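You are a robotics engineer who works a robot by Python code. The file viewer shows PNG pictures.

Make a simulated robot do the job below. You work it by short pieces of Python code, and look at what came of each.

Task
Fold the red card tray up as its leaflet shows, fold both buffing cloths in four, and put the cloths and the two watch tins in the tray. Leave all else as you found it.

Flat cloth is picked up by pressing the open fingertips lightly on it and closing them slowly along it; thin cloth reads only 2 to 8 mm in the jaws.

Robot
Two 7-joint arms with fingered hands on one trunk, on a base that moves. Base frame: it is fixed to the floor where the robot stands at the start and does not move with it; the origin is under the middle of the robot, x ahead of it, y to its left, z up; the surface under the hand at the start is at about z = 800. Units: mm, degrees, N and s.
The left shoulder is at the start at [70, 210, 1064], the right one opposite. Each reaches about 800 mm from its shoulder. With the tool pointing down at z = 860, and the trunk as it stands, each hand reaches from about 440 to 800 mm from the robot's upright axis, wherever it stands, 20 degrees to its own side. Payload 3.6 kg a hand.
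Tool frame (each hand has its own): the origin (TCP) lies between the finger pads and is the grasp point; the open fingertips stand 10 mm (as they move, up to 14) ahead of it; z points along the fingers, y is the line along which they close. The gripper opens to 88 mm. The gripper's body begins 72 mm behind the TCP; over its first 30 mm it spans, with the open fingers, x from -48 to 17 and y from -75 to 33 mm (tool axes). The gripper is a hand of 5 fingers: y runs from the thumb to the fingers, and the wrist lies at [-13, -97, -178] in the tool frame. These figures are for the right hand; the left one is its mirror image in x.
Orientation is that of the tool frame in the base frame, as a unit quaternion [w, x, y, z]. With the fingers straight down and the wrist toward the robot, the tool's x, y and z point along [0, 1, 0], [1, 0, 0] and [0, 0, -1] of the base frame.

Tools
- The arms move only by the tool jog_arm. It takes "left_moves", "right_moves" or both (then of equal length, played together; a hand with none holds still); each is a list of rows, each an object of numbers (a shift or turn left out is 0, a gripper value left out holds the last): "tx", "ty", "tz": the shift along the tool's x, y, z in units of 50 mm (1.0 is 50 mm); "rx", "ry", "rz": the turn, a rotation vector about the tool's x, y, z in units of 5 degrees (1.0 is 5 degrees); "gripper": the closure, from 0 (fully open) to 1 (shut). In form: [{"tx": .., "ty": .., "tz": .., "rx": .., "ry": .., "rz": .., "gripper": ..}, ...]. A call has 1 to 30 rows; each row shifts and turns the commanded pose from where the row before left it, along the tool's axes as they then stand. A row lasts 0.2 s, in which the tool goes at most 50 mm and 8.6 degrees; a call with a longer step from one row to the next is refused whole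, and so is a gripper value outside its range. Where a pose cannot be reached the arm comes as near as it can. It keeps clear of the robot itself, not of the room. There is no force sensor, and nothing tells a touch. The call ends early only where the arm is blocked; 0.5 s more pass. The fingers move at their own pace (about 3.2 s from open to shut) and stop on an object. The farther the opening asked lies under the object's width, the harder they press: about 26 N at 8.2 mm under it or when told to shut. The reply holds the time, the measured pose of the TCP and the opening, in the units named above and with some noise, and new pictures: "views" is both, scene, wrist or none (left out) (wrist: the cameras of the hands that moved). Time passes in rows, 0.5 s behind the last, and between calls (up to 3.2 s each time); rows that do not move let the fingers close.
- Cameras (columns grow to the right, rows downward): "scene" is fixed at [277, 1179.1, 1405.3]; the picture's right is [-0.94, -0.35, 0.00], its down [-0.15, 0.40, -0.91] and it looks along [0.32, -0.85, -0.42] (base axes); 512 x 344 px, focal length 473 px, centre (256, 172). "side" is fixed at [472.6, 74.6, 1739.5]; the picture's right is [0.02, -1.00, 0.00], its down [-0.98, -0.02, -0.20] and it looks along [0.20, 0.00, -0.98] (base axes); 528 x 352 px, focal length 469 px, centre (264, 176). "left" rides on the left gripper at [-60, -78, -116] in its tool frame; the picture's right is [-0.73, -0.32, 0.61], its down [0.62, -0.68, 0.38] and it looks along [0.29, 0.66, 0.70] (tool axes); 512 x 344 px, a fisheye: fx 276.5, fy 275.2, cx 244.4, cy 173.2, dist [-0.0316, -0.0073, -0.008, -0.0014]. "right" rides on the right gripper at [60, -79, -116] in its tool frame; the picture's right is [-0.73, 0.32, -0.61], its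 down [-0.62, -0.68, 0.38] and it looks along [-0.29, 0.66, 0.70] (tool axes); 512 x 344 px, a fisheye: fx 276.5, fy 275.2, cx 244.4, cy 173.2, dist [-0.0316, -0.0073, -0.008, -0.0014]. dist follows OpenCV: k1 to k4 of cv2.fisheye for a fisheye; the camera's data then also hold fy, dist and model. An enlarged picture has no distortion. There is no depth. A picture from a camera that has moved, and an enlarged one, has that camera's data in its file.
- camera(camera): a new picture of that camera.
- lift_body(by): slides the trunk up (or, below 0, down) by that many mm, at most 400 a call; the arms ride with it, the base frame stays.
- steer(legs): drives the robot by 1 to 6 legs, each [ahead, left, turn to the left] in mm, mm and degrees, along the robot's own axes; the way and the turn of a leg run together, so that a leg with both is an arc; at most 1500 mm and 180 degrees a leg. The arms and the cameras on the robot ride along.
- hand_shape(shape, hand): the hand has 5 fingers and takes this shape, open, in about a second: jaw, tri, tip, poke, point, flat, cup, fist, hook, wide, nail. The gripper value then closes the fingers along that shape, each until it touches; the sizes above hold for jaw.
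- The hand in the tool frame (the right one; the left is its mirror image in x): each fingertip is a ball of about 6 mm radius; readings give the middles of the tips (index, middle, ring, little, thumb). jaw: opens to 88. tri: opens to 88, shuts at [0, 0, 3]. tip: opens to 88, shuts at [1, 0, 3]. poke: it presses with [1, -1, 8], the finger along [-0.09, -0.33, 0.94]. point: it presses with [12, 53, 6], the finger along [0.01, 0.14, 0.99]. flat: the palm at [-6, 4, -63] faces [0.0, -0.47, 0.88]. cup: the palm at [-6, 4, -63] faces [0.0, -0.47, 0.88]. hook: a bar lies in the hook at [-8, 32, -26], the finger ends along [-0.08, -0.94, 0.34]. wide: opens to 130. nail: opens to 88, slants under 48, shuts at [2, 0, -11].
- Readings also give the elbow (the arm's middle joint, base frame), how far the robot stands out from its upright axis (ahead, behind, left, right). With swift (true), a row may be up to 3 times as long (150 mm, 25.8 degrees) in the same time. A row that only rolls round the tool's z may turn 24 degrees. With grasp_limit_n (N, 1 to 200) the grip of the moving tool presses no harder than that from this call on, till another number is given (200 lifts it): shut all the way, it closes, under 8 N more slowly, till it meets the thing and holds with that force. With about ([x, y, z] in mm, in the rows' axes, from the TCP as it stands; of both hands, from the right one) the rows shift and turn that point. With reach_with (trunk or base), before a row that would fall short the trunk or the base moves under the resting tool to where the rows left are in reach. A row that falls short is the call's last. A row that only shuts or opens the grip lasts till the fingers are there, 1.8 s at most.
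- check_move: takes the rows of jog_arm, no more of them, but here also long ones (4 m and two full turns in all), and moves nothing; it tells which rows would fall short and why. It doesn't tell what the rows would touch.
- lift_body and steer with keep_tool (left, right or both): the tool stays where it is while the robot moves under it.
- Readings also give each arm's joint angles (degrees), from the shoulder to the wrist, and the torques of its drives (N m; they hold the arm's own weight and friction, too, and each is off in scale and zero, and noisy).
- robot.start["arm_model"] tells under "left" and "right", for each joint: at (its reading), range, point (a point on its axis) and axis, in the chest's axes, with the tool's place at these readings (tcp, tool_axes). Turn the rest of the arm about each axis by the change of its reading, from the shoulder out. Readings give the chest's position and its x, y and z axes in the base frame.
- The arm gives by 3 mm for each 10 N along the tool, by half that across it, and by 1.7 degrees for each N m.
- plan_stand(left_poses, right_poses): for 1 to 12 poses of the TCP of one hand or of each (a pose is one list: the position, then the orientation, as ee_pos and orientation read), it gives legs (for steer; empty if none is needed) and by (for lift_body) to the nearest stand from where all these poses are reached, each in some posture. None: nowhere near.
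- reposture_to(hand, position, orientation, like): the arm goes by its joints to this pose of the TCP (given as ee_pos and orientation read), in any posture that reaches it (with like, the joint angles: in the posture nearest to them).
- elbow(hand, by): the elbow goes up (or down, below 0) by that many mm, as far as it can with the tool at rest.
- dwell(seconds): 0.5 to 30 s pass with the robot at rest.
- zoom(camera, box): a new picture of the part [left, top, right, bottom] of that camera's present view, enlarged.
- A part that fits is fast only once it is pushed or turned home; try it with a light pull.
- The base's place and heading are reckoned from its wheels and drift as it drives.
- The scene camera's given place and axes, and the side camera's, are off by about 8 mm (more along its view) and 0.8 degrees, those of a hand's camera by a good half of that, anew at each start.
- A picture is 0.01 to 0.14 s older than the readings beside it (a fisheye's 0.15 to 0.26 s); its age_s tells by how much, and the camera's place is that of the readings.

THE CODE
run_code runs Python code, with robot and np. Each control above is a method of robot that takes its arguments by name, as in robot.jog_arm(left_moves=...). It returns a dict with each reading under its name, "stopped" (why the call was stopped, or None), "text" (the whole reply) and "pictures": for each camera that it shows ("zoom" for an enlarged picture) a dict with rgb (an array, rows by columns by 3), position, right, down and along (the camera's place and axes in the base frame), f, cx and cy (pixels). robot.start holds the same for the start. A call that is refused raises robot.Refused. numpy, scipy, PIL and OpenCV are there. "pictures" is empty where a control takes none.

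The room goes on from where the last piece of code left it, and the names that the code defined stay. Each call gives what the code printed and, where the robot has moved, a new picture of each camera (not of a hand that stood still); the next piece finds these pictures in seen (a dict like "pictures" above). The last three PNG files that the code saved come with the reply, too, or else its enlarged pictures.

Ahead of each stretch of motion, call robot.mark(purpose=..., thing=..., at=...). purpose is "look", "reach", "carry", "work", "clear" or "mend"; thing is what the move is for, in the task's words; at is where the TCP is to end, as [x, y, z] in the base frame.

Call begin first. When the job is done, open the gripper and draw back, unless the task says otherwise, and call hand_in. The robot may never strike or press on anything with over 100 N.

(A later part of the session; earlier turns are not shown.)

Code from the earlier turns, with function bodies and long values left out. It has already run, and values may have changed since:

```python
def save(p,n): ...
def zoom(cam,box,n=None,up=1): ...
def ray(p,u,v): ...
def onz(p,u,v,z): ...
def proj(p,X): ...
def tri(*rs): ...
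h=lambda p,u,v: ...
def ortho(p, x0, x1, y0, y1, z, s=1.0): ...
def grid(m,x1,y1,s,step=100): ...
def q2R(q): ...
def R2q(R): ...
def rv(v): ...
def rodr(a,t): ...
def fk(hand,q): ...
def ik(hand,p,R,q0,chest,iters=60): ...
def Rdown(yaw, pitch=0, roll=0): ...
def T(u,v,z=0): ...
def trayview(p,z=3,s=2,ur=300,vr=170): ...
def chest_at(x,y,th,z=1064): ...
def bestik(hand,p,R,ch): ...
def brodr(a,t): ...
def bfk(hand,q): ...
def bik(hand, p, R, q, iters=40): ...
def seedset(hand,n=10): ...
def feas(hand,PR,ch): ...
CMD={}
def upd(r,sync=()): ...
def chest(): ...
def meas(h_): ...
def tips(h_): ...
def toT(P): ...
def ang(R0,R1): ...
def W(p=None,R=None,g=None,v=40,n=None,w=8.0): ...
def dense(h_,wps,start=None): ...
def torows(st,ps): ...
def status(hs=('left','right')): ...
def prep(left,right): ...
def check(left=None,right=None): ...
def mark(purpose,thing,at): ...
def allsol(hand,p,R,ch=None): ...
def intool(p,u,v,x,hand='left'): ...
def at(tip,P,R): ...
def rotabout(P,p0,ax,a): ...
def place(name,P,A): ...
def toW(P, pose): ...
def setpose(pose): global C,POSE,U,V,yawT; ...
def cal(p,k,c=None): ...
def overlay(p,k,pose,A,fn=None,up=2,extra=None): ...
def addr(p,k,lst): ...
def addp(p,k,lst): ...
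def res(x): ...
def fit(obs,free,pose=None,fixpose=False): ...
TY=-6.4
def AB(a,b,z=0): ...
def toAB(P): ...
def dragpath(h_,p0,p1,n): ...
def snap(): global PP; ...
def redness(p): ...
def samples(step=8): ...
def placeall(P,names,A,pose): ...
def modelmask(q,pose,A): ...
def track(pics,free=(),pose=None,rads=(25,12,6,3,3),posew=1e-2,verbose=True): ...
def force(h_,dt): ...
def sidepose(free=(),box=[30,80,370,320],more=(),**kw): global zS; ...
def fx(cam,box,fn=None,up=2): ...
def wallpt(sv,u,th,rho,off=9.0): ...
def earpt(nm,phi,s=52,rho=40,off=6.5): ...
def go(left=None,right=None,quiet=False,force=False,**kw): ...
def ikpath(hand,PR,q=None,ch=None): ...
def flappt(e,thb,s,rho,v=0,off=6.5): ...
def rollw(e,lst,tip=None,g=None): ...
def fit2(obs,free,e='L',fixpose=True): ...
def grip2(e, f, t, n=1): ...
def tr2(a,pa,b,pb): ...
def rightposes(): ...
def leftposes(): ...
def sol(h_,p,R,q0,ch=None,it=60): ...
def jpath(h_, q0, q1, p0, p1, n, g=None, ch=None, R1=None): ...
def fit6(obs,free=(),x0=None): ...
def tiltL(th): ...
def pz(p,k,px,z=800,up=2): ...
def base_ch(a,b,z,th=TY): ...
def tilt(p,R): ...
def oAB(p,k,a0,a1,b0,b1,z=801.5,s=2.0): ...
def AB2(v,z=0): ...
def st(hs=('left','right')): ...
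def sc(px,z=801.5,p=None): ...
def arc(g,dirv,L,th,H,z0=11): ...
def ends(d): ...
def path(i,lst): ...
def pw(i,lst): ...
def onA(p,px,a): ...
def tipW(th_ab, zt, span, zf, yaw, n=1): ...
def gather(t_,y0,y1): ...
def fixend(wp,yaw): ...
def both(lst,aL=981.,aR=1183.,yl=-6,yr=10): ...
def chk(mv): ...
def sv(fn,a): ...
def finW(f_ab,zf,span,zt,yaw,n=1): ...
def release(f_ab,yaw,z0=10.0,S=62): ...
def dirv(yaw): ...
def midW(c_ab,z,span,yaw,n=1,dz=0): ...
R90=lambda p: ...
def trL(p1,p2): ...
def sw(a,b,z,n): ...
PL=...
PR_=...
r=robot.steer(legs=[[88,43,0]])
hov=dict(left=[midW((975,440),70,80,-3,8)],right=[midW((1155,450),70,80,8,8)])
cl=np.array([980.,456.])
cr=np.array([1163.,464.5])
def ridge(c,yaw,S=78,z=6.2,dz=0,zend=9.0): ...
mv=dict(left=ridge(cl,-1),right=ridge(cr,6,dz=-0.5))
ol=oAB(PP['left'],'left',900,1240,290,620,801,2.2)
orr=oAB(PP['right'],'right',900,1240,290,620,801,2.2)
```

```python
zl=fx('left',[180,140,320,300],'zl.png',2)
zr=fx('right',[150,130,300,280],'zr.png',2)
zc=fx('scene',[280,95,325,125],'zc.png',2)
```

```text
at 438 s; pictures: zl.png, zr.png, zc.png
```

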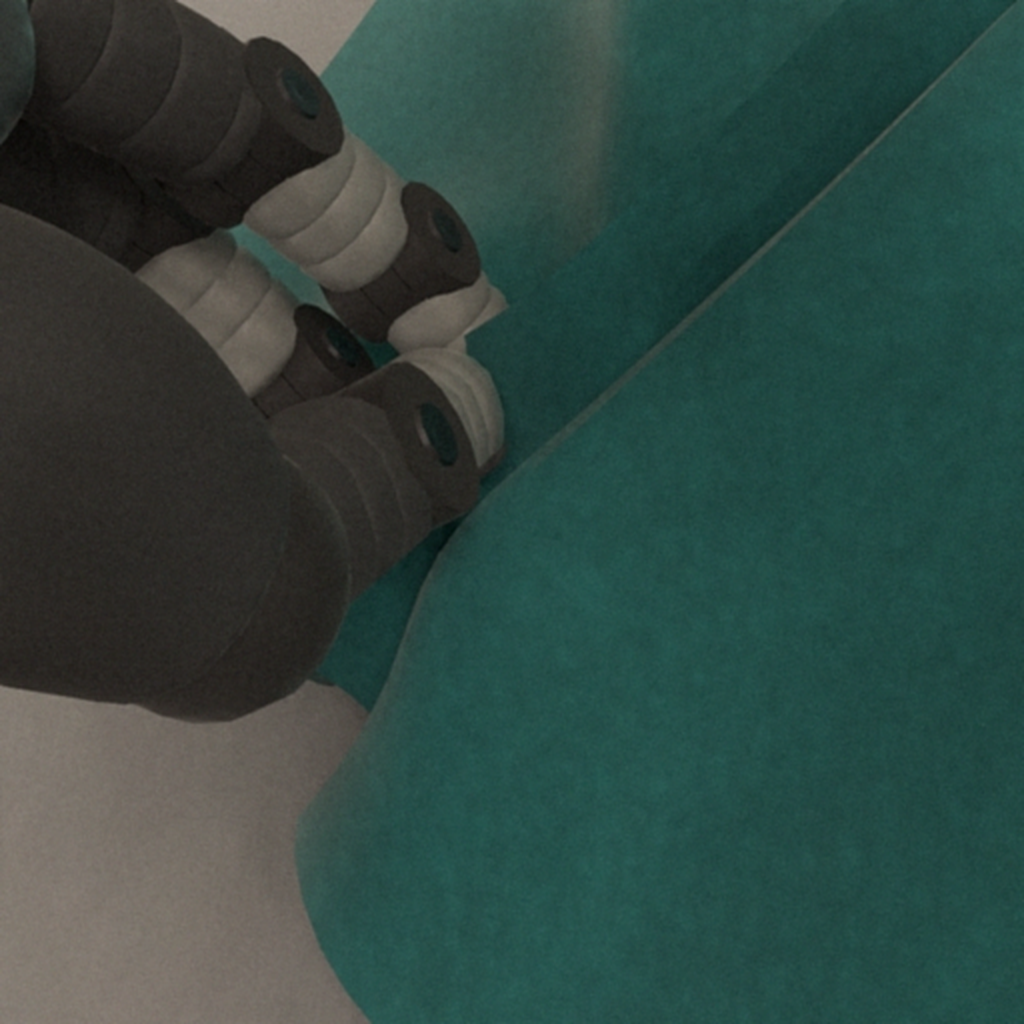

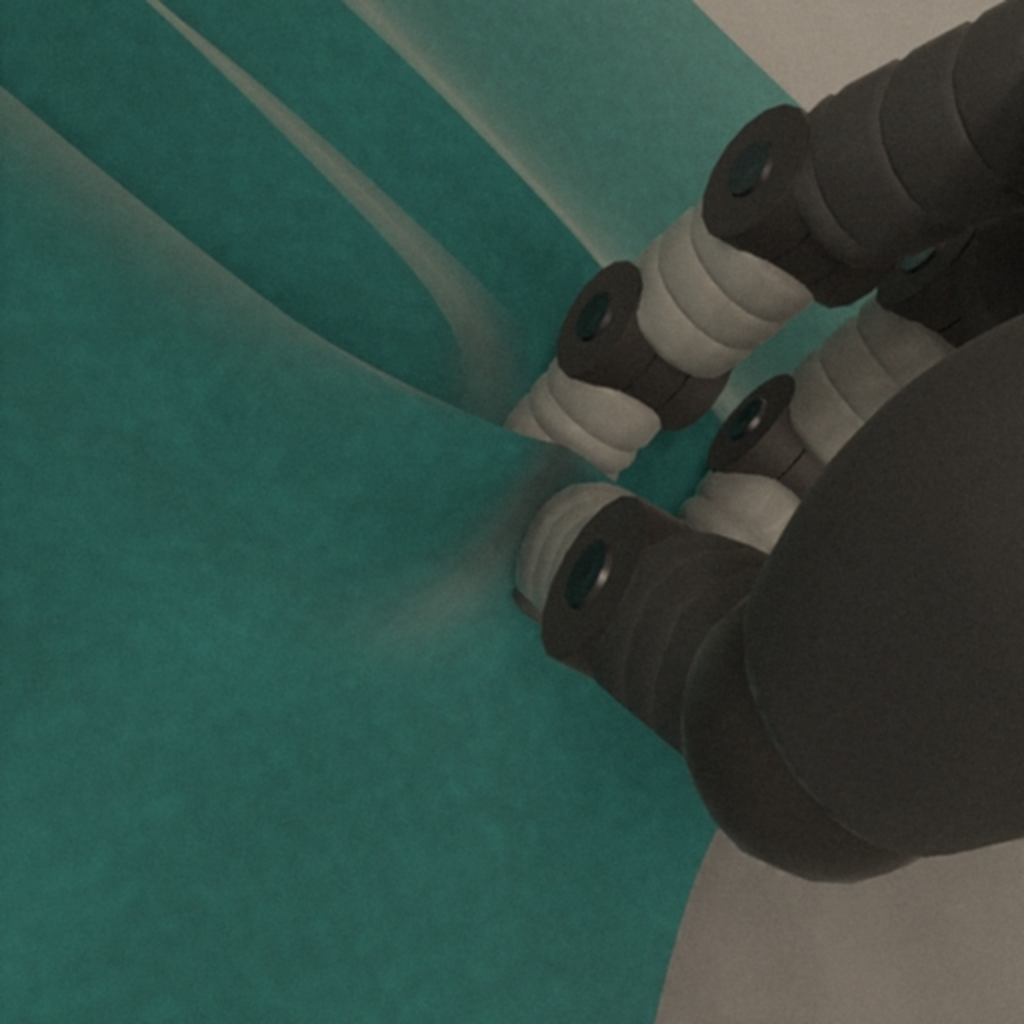

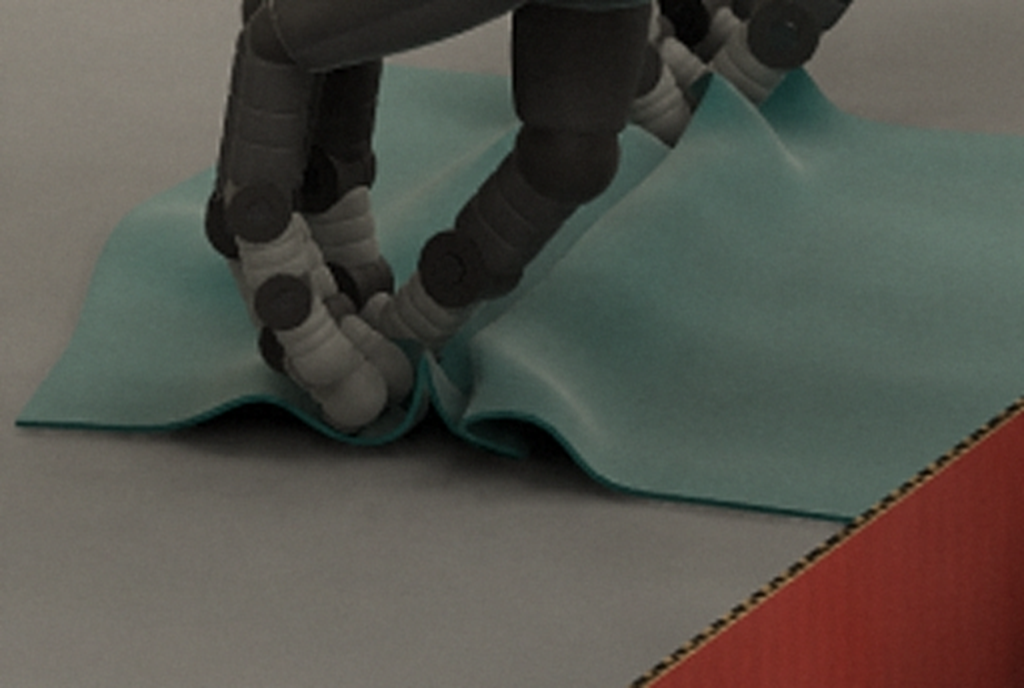

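```python
mark('work','teal buffing cloth',AB(*cr,50))
go(left=[W(AB(*cl,20),n=2),W(AB(*cl,50),n=3)],right=[W(AB(*cr,20),n=2),W(AB(*cr,50),n=3)],quiet=True); st()
snap()
zc=fx('scene',[270,75,345,125],'zc.png',2)
ol=oAB(PP['left'],'left',900,1240,290,620,801,2.2); orr=oAB(PP['right'],'right',900,1240,290,620,801,2.2)
sv('o.png',np.hstack([ol,orr]))
```

```text
left AB [980.5 456.2  49.9] dev [ 0.2 -0.5 -0.1] w 5.0 tips [[988.8, 468.3, 45.9], [970.8, 462.3, 48.9], [957.5, 461.4, 50.5], [983.1, 463.3, 52.7]]
right AB [1163.   465.2   49.6] dev [ 0.7 -0.1 -0.4] w 4.0 tips [[1156.2, 480.2, 46.5], [1172.6, 471.5, 48.7], [1185.4, 471.5, 48.8], [1159.8, 473.0, 52.9]]
at 440 s; pictures: scene, right, left, side, zc.png, o.png
```

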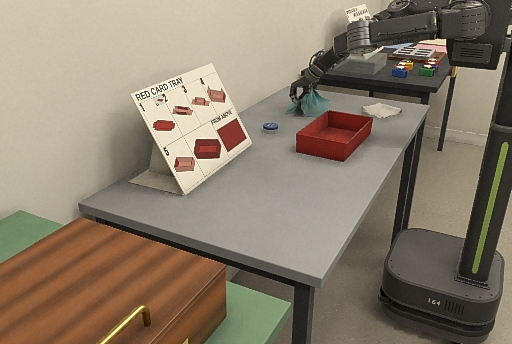

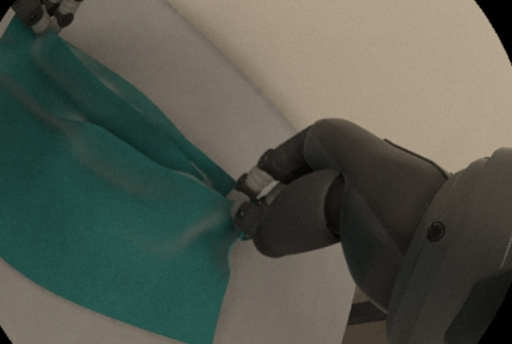

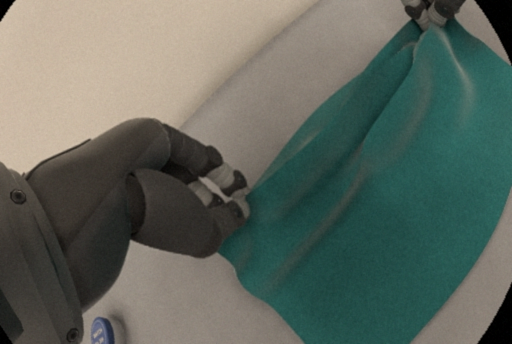

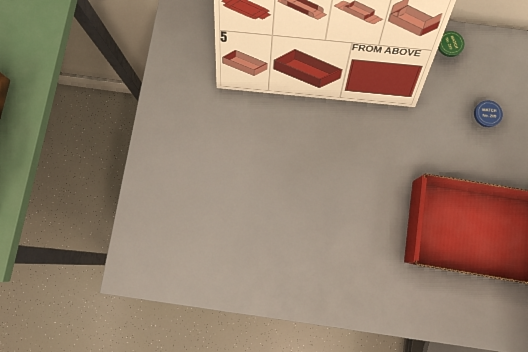

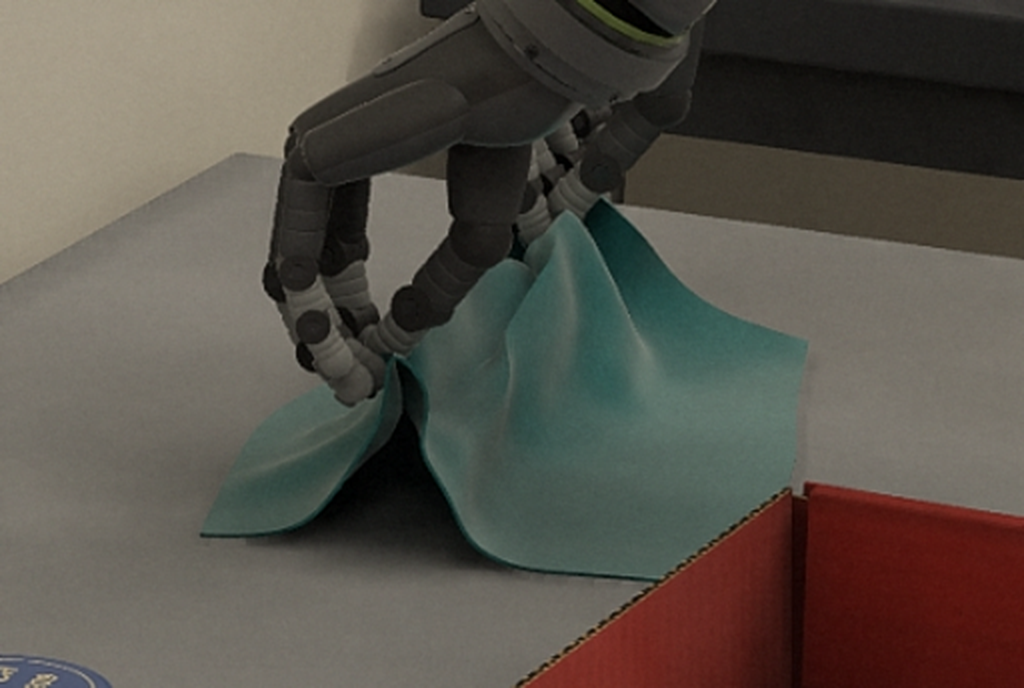

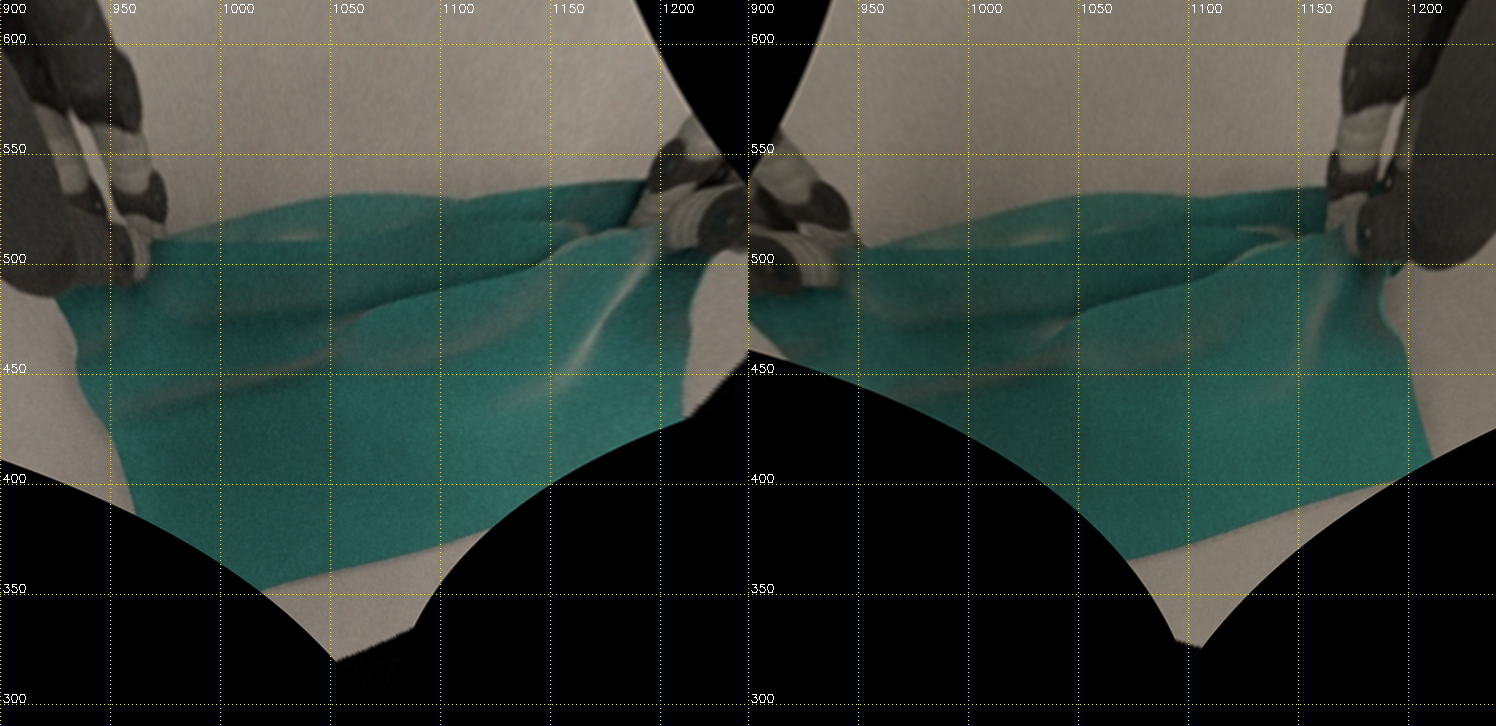

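```python
mark('mend','teal buffing cloth',AB(1165,470,60))
wl=[W(AB(980,428,28),n=2),W(AB(980,405,13),n=2),W(AB(980,405,15),g=0.66,n=6),W(AB(980,410,45),n=2),W(AB(972,455,62),Rdown(TY-1,1),g=0.62,n=2)]
wr=[W(AB(1163,425,28),n=2),W(AB(1163,395,13),n=2),W(AB(1163,395,15),g=0.66,n=6),W(AB(1163,405,45),n=2),W(AB(1168,455,62),Rdown(TY+3,1),g=0.62,n=2)]
print(chk(dict(left=wl,right=wr)))
go(left=wl,right=wr,quiet=True); st()
snap()
zc=fx('scene',[275,80,350,130],'zc.png',2)
ol=oAB(PP['left'],'left',900,1240,290,620,801,2.2); orr=oAB(PP['right'],'right',900,1240,290,620,801,2.2)
sv('o.png',np.hstack([ol,orr]))
```

```text
14 rows: every row is in reach
left AB [972.6 455.3  62.2] dev [ 0.2 -0.6  0.2] w 31.6 tips [[978.2, 478.7, 59.7], [963.6, 479.4, 60.2], [950.0, 479.3, 61.5], [971.9, 432.0, 58.7]]
right AB [1168.4  455.2   62.1] dev [ 0.1 -0.5  0.1] w 34.4 tips [[1162.2, 477.6, 59.6], [1176.3, 479.2, 58.8], [1189.9, 479.9, 61.5], [1170.7, 432.4, 60.1]]
at 444 s; pictures: scene, right, left, side, zc.png, o.png
```

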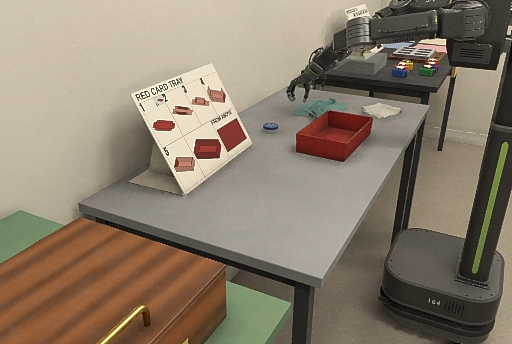

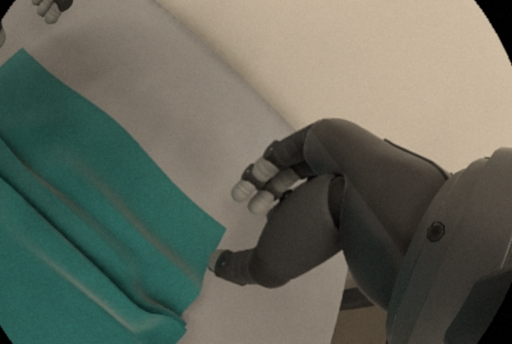

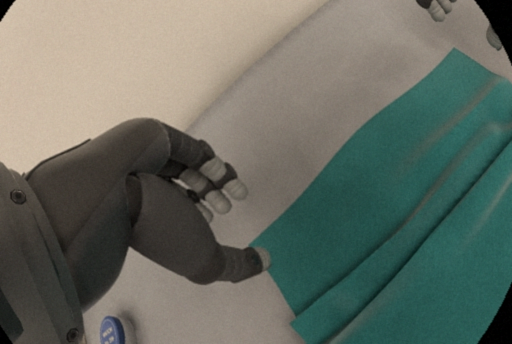

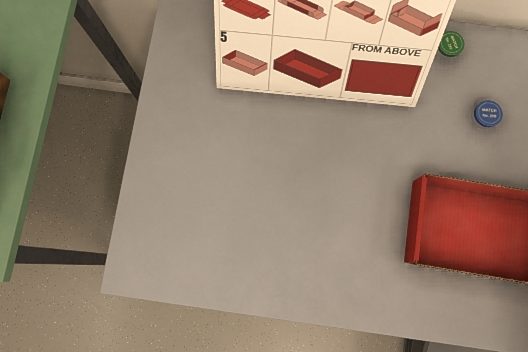

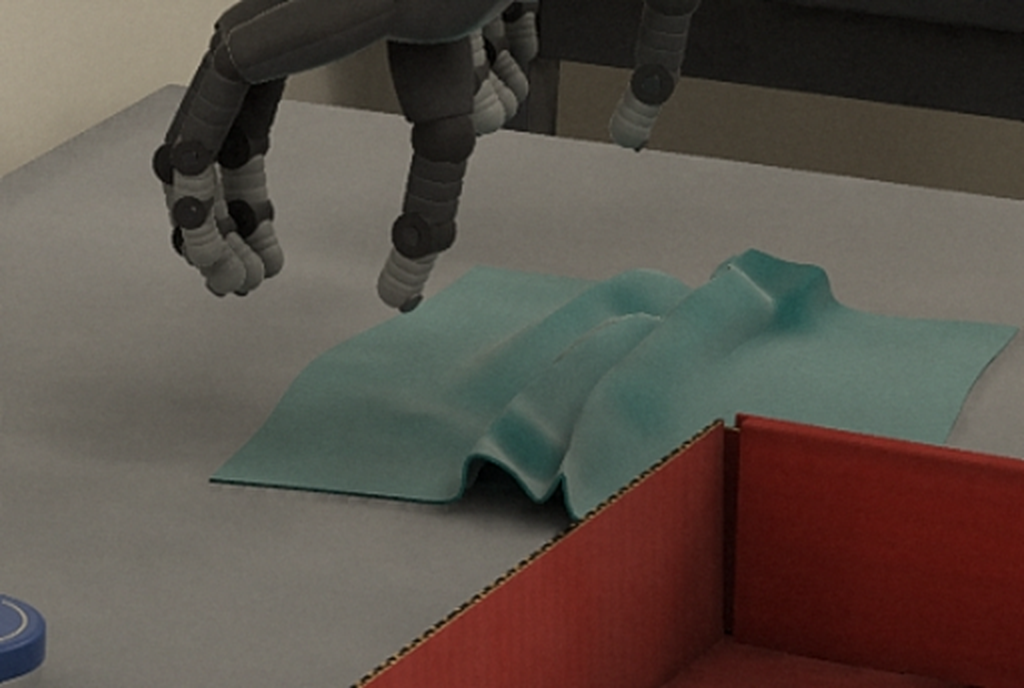

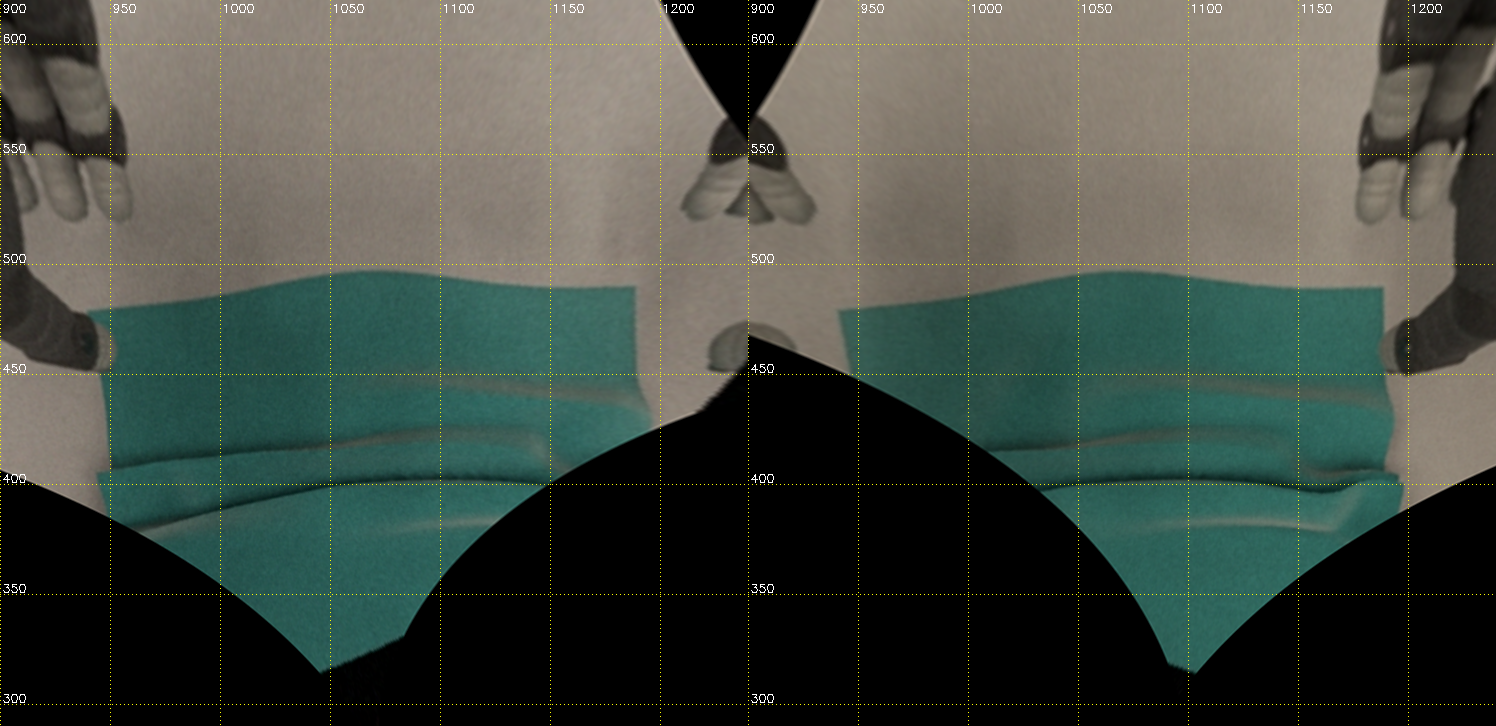

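```python
cl=np.array([968.,448.5]); cr=np.array([1164.,455.5])
def ridge2(c,yaw,S=48,z=6.2,dz=0,zend=8.8):
    return [midW(c,14,S,yaw,3,dz),midW(c,z,S,yaw,2,dz),midW(c,z,20,yaw,8),W(AB(*c,zend),Rdown(TY+yaw,1),g=1.0,n=4),W(n=2),W(AB(*c,18),n=2),W(AB(c[0],c[1]-3,42),n=2)]
mv=dict(left=ridge2(cl,1,47),right=ridge2(cr,3,49))
print(chk(mv))
mark('reach','teal buffing cloth',AB(*cr,9))
go(**mv,quiet=True); st()
snap()
zc=fx('scene',[275,80,350,130],'zc.png',2)
zl=fx('left',[180,140,320,300],'zl.png',2)
zr=fx('right',[150,130,300,280],'zr.png',2)
```

```text
23 rows: every row is in reach
left AB [968.6 445.6  41.5] dev [ 0.1 -0.6 -0.5] w 0.0 tips [[975.7, 446.3, 38.8], [958.9, 447.6, 38.2], [945.8, 447.0, 40.5], [967.4, 449.6, 41.9]]
right AB [1164.2  453.    41.7] dev [ 0.5 -0.2 -0.3] w 0.0 tips [[1157.8, 464.0, 38.2], [1172.5, 454.8, 41.1], [1187.3, 454.1, 42.0], [1161.6, 454.6, 42.1]]
at 453 s; pictures: scene, right, left, side, zc.png, zl.png, zr.png
```

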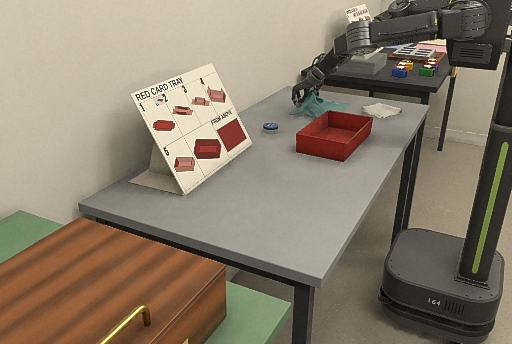

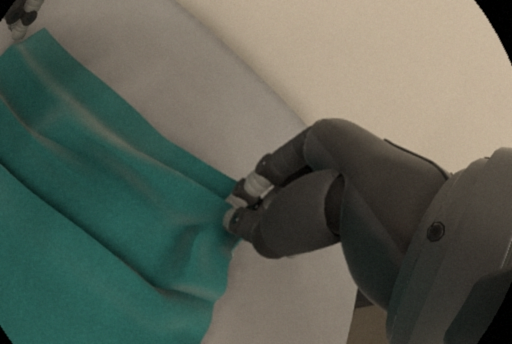

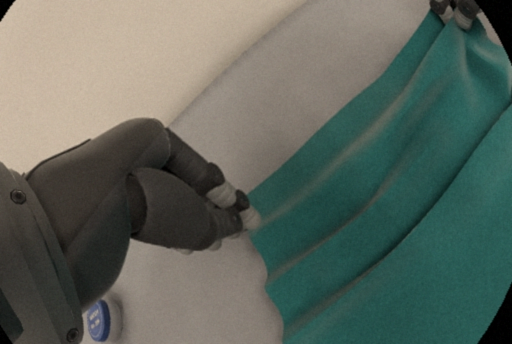

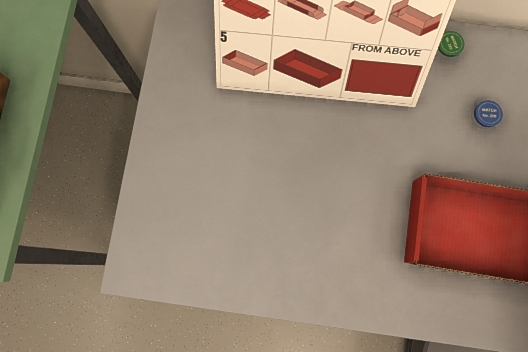

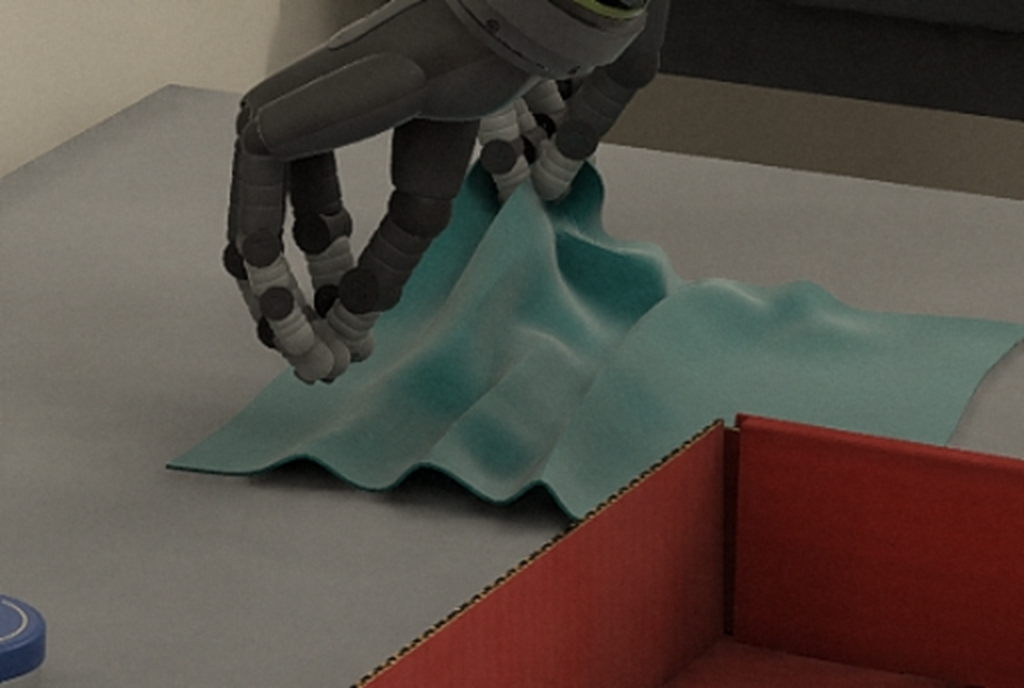

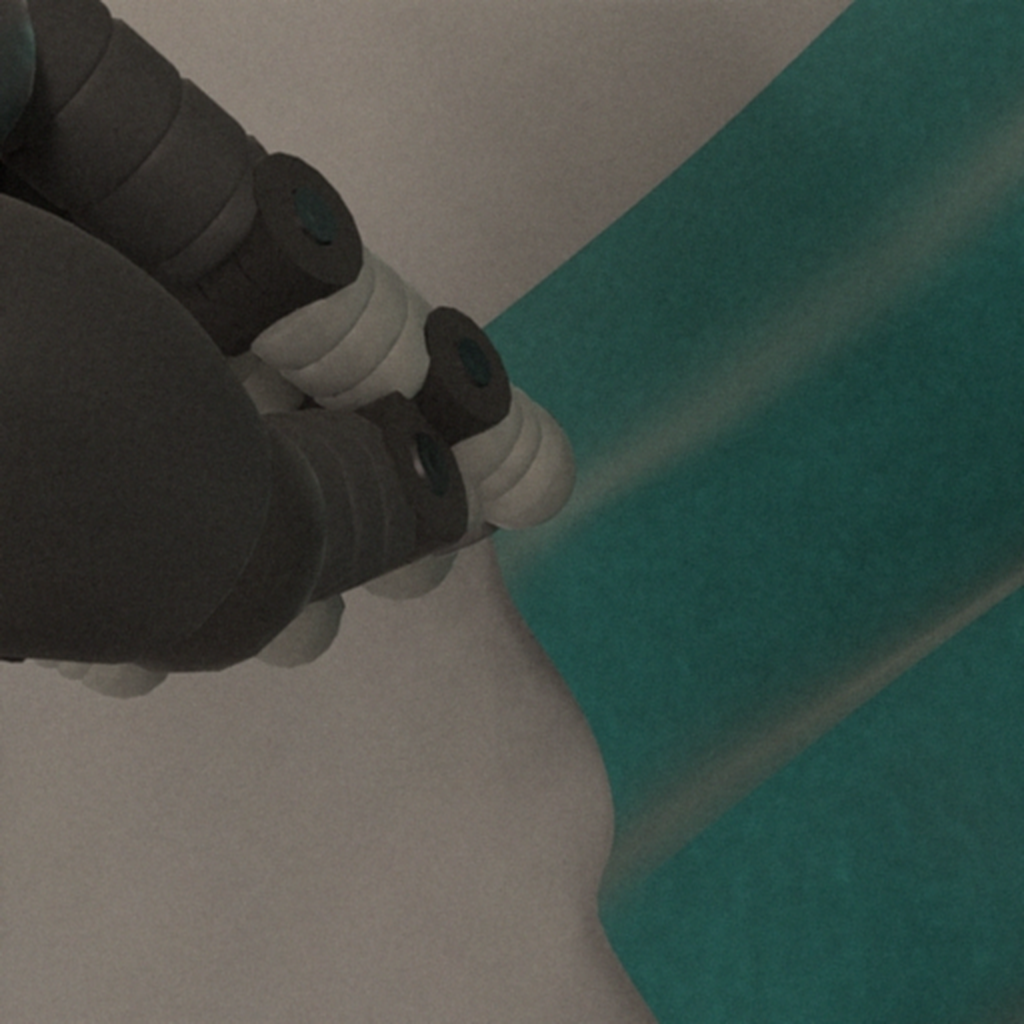

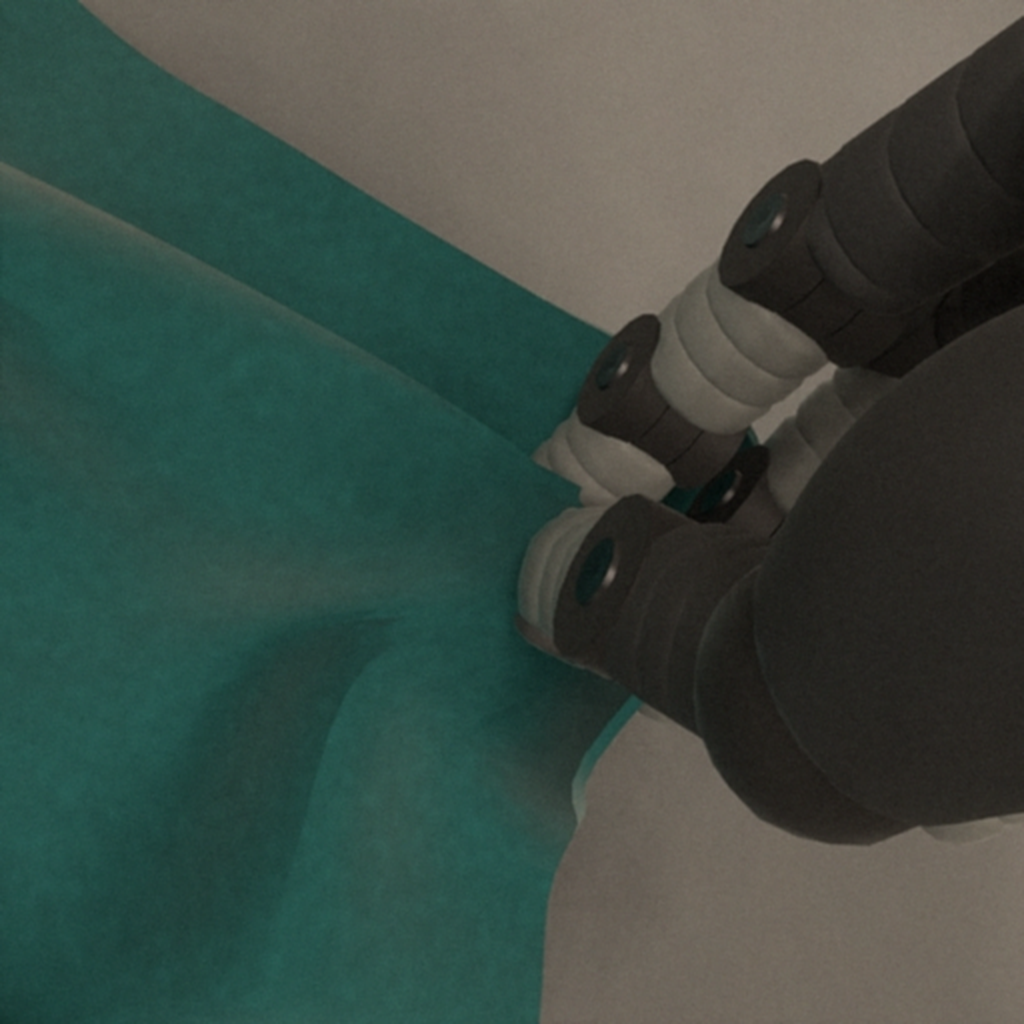

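```python
ol=oAB(PP['left'],'left',900,1100,380,540,801,4); orr=oAB(PP['right'],'right',900,1100,380,540,801,4)
sv('o.png',np.hstack([ol,orr]))
for nm,px in [('corner',(166,465)),('hump foot',(250,472)),('hump top',(305,456)),('valley',(378,489)),('hump2',(422,464))]:
    print(nm,onA(zc,px,948))
```

```text
corner [948.  496.3  -0.1]
hump foot [948.  469.1   2. ]
hump top [948.  451.7   9.7]
valley [948.  428.1   3.2]
hump2 [948.  414.7  12.9]
at 453 s; pictures: o.png
```

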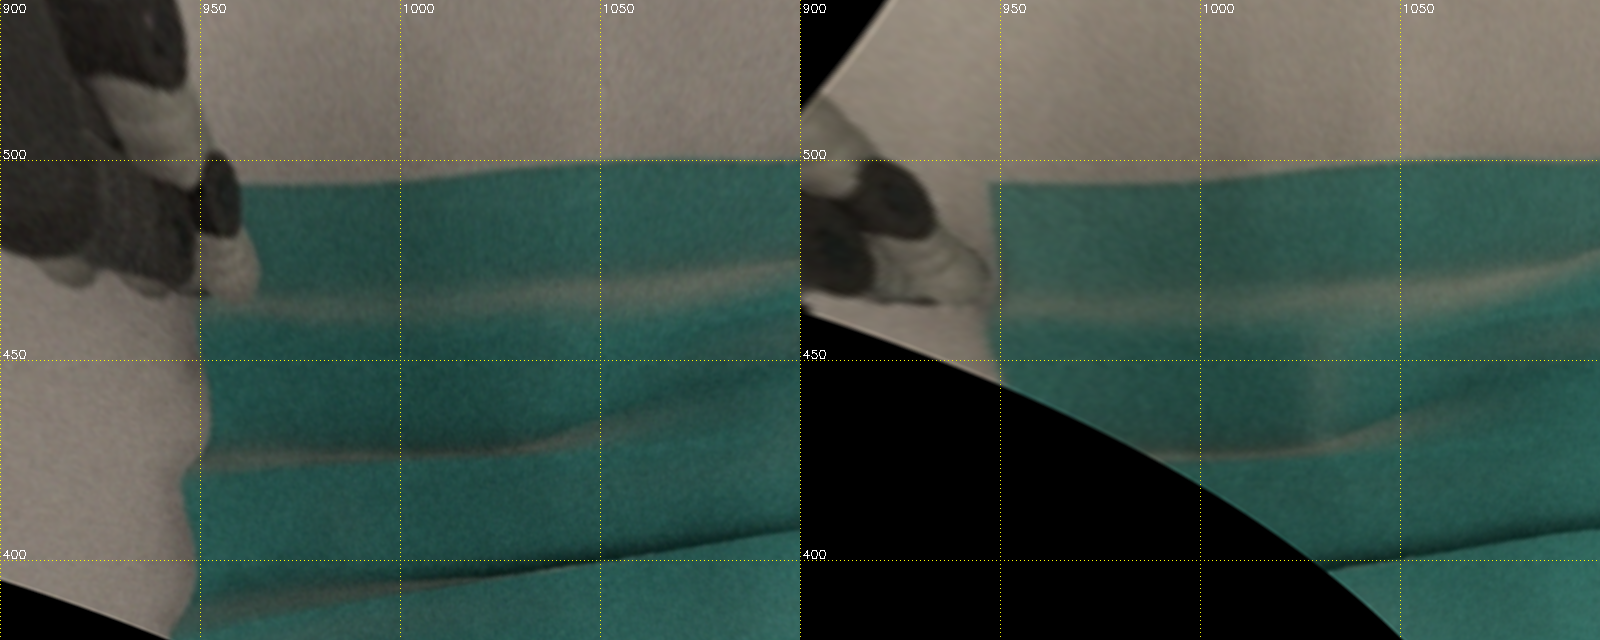

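```python
cl=np.array([973.,457.5])
wl=[midW(cl,30,52,0,7),midW(cl,12,52,0,2),midW(cl,5.5,52,0,2,-0.3),midW(cl,5.7,20,0,9),W(AB(*cl,8.4),Rdown(TY,1),g=1.0,n=4),W(n=2),W(AB(*cl,18),n=2),W(AB(cl[0],453,42),n=2)]
mark('mend','teal buffing cloth',AB(*cl,9))
go(left=wl,quiet=True); st()
snap()
zc=fx('scene',[275,80,350,130],'zc.png',2)
ol=oAB(PP['left'],'left',900,1240,330,560,835,2.2); orr=oAB(PP['right'],'right',900,1240,330,560,835,2.2)
sv('o.png',np.hstack([ol,orr]))
```

```text
left AB [973.5 453.3  41.5] dev [ 0.3 -0.6 -0.5] w 0.0 tips [[979.6, 457.6, 39.6], [964.2, 458.5, 39.1], [950.5, 455.5, 42.4], [973.0, 459.3, 43.5]]
right AB [1163.7  453.1   41.4] dev [ 0.7  0.2 -0.6] w 0.0 tips [[1157.4, 464.2, 37.9], [1172.1, 455.0, 40.8], [1186.9, 454.3, 41.7], [1161.2, 454.7, 41.8]]
at 460 s; pictures: scene, left, side, zc.png, o.png
```

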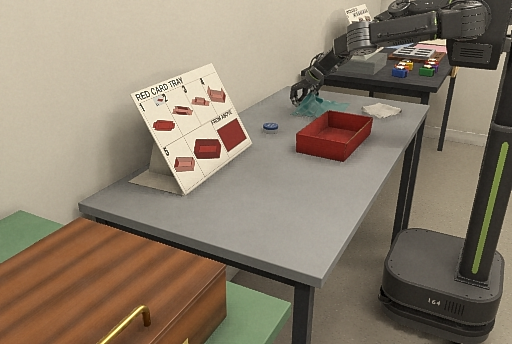

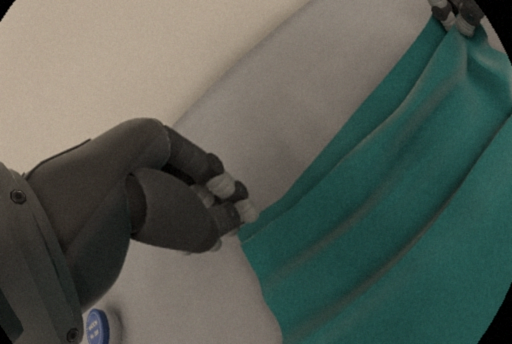

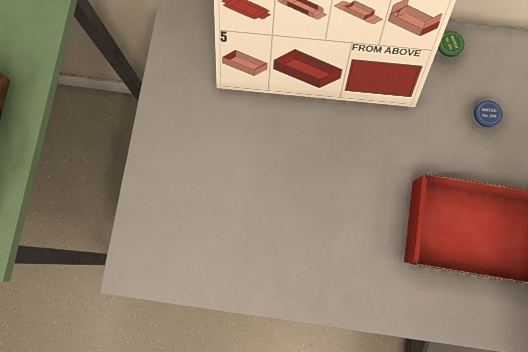

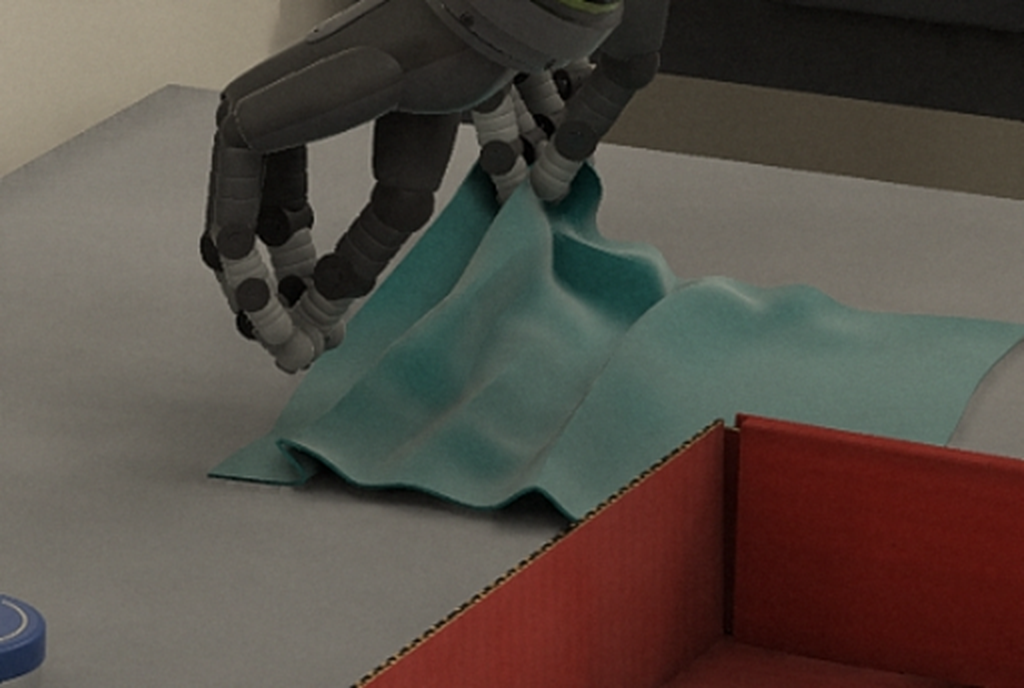

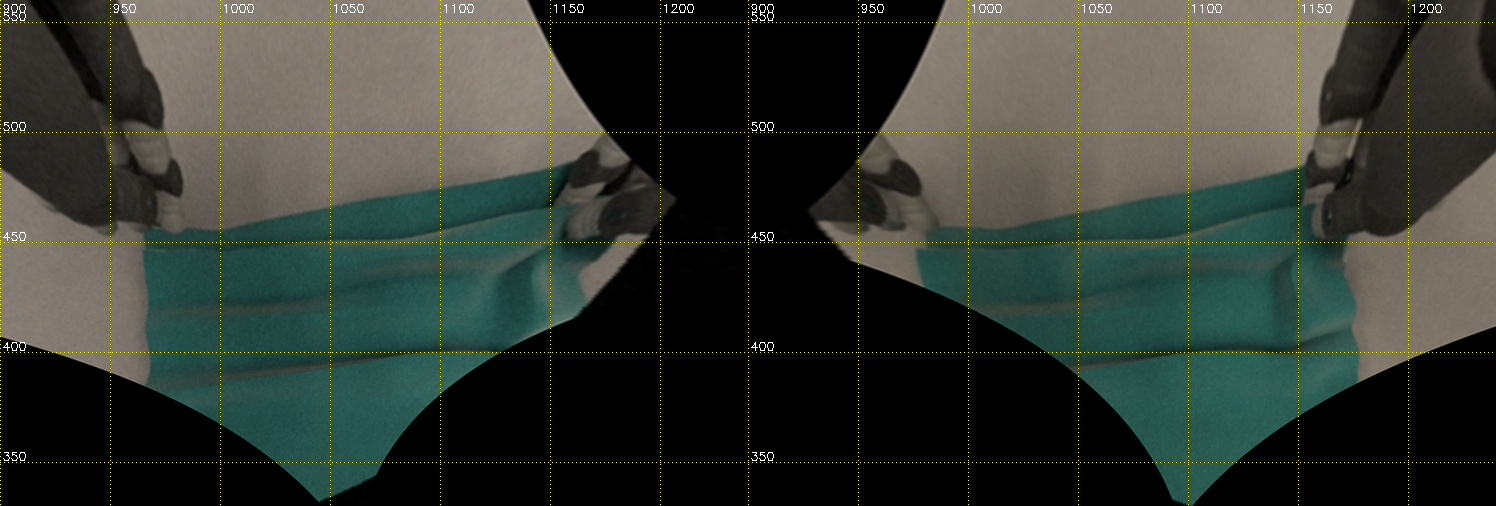

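```python
mark('mend','teal buffing cloth',AB(970,455,9))
r=robot.hand_shape(shape='tip',hand='left'); upd(r); CMD['left'][2]=0
P,R_=meas('left'); print(((tips('left')-P)@R_).round(1))
snap()
zc=fx('scene',[275,80,350,130],'zc.png',2)
for nm,px in [('corner',(207,476)),('foot',(303,482)),('top',(281,441)),('valley',(355,484)),('hump2',(410,485))]:
    print(nm,onA(zc,px,948))
ol=oAB(PP['left'],'left',900,1100,380,540,801,4); orr=oAB(PP['right'],'right',900,1100,380,540,801,4)
sv('o.png',np.hstack([ol,orr]))
```

```text
[[ -1.1  48.1   1.7]
 [  7.2  -3.4 -39. ]
 [ 20.7  -7.6 -44. ]
 [ 30.2  -8.  -47.8]
 [  0.9 -46.7   1.6]]
corner [948.  482.9  -1.4]
foot [948.  452.    1.6]
top [948.  459.6  13.1]
valley [948.  435.4   3.5]
hump2 [948.  418.1   6. ]
at 462 s; pictures: scene, left, side, zc.png, o.png
```

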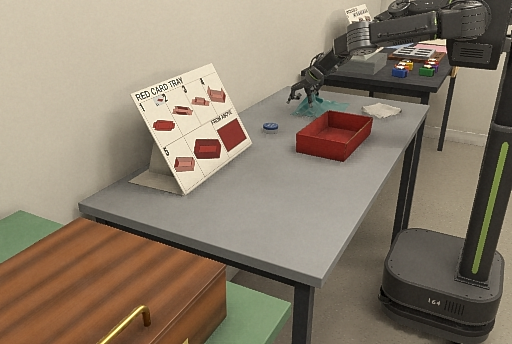

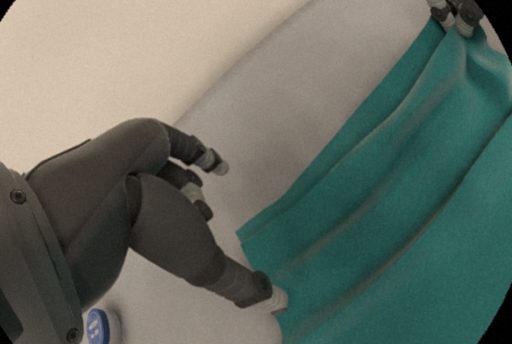

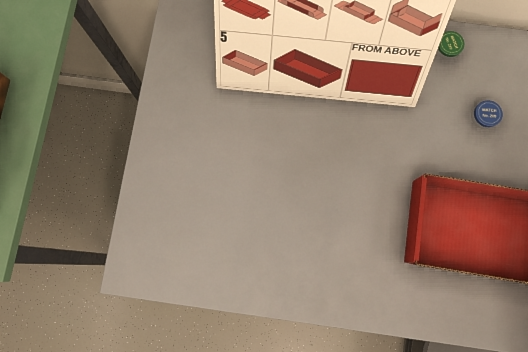

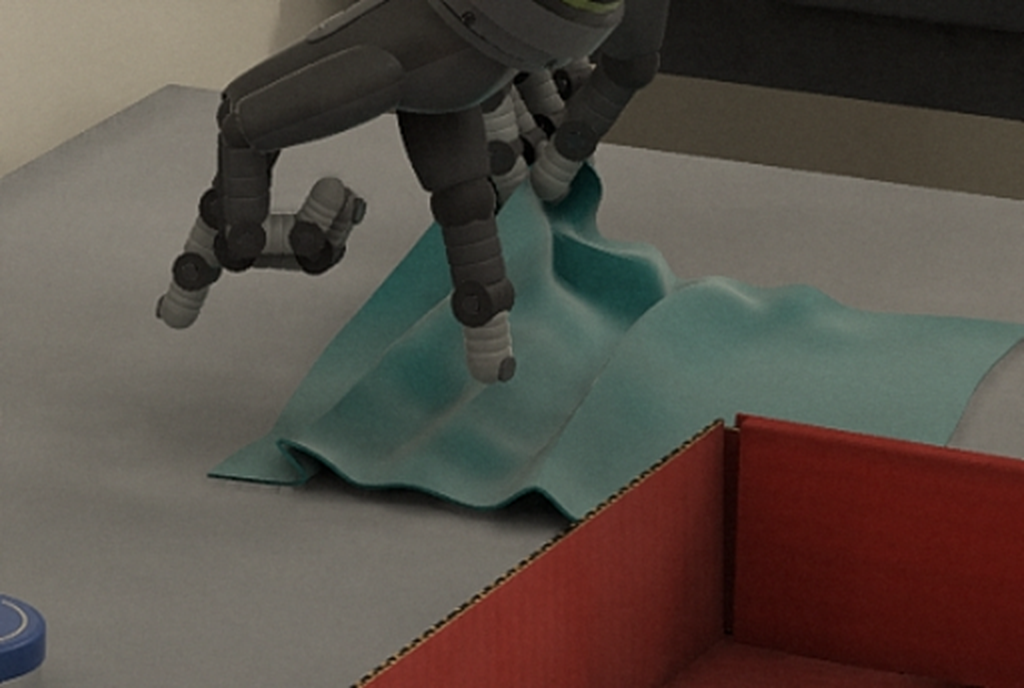

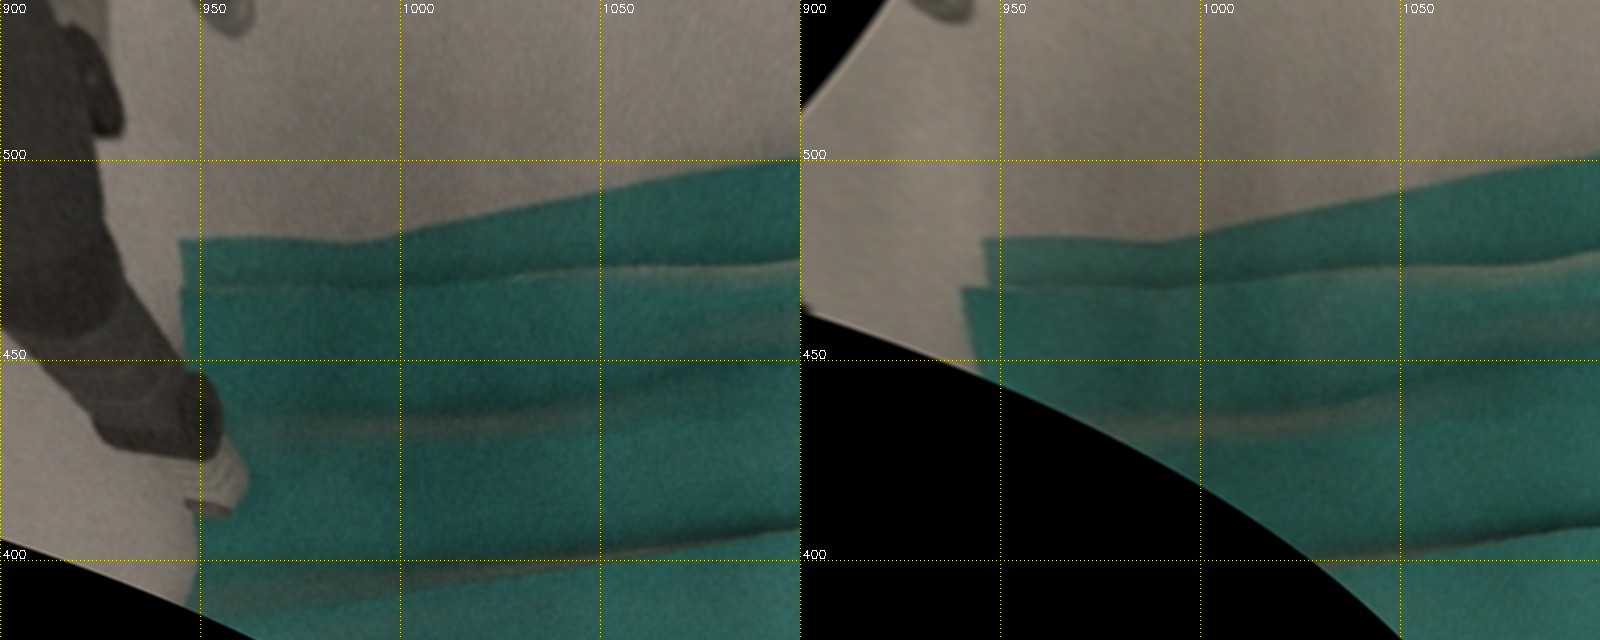

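```python
cl=np.array([970.,453.])
go(left=[W(AB(*cl,26),Rdown(TY,0),g=0.65,n=11)],quiet=True); 
P,R_=meas('left'); print(((tips('left')-P)@R_).round(1)[[0,4]]); st(('left',))
```

```text
[[ -0.3  18.1   2.7]
 [ -2.  -20.7   3.4]]
left AB [970.4 453.6  24.7] dev [ 0.5 -0.4 -1.3] w 27.9 tips [[970.7, 471.7, 22.1], [963.1, 450.2, 64.8], [949.2, 448.1, 72.0], [972.4, 432.9, 21.2]]
at 464 s; pictures: scene, left, side
```

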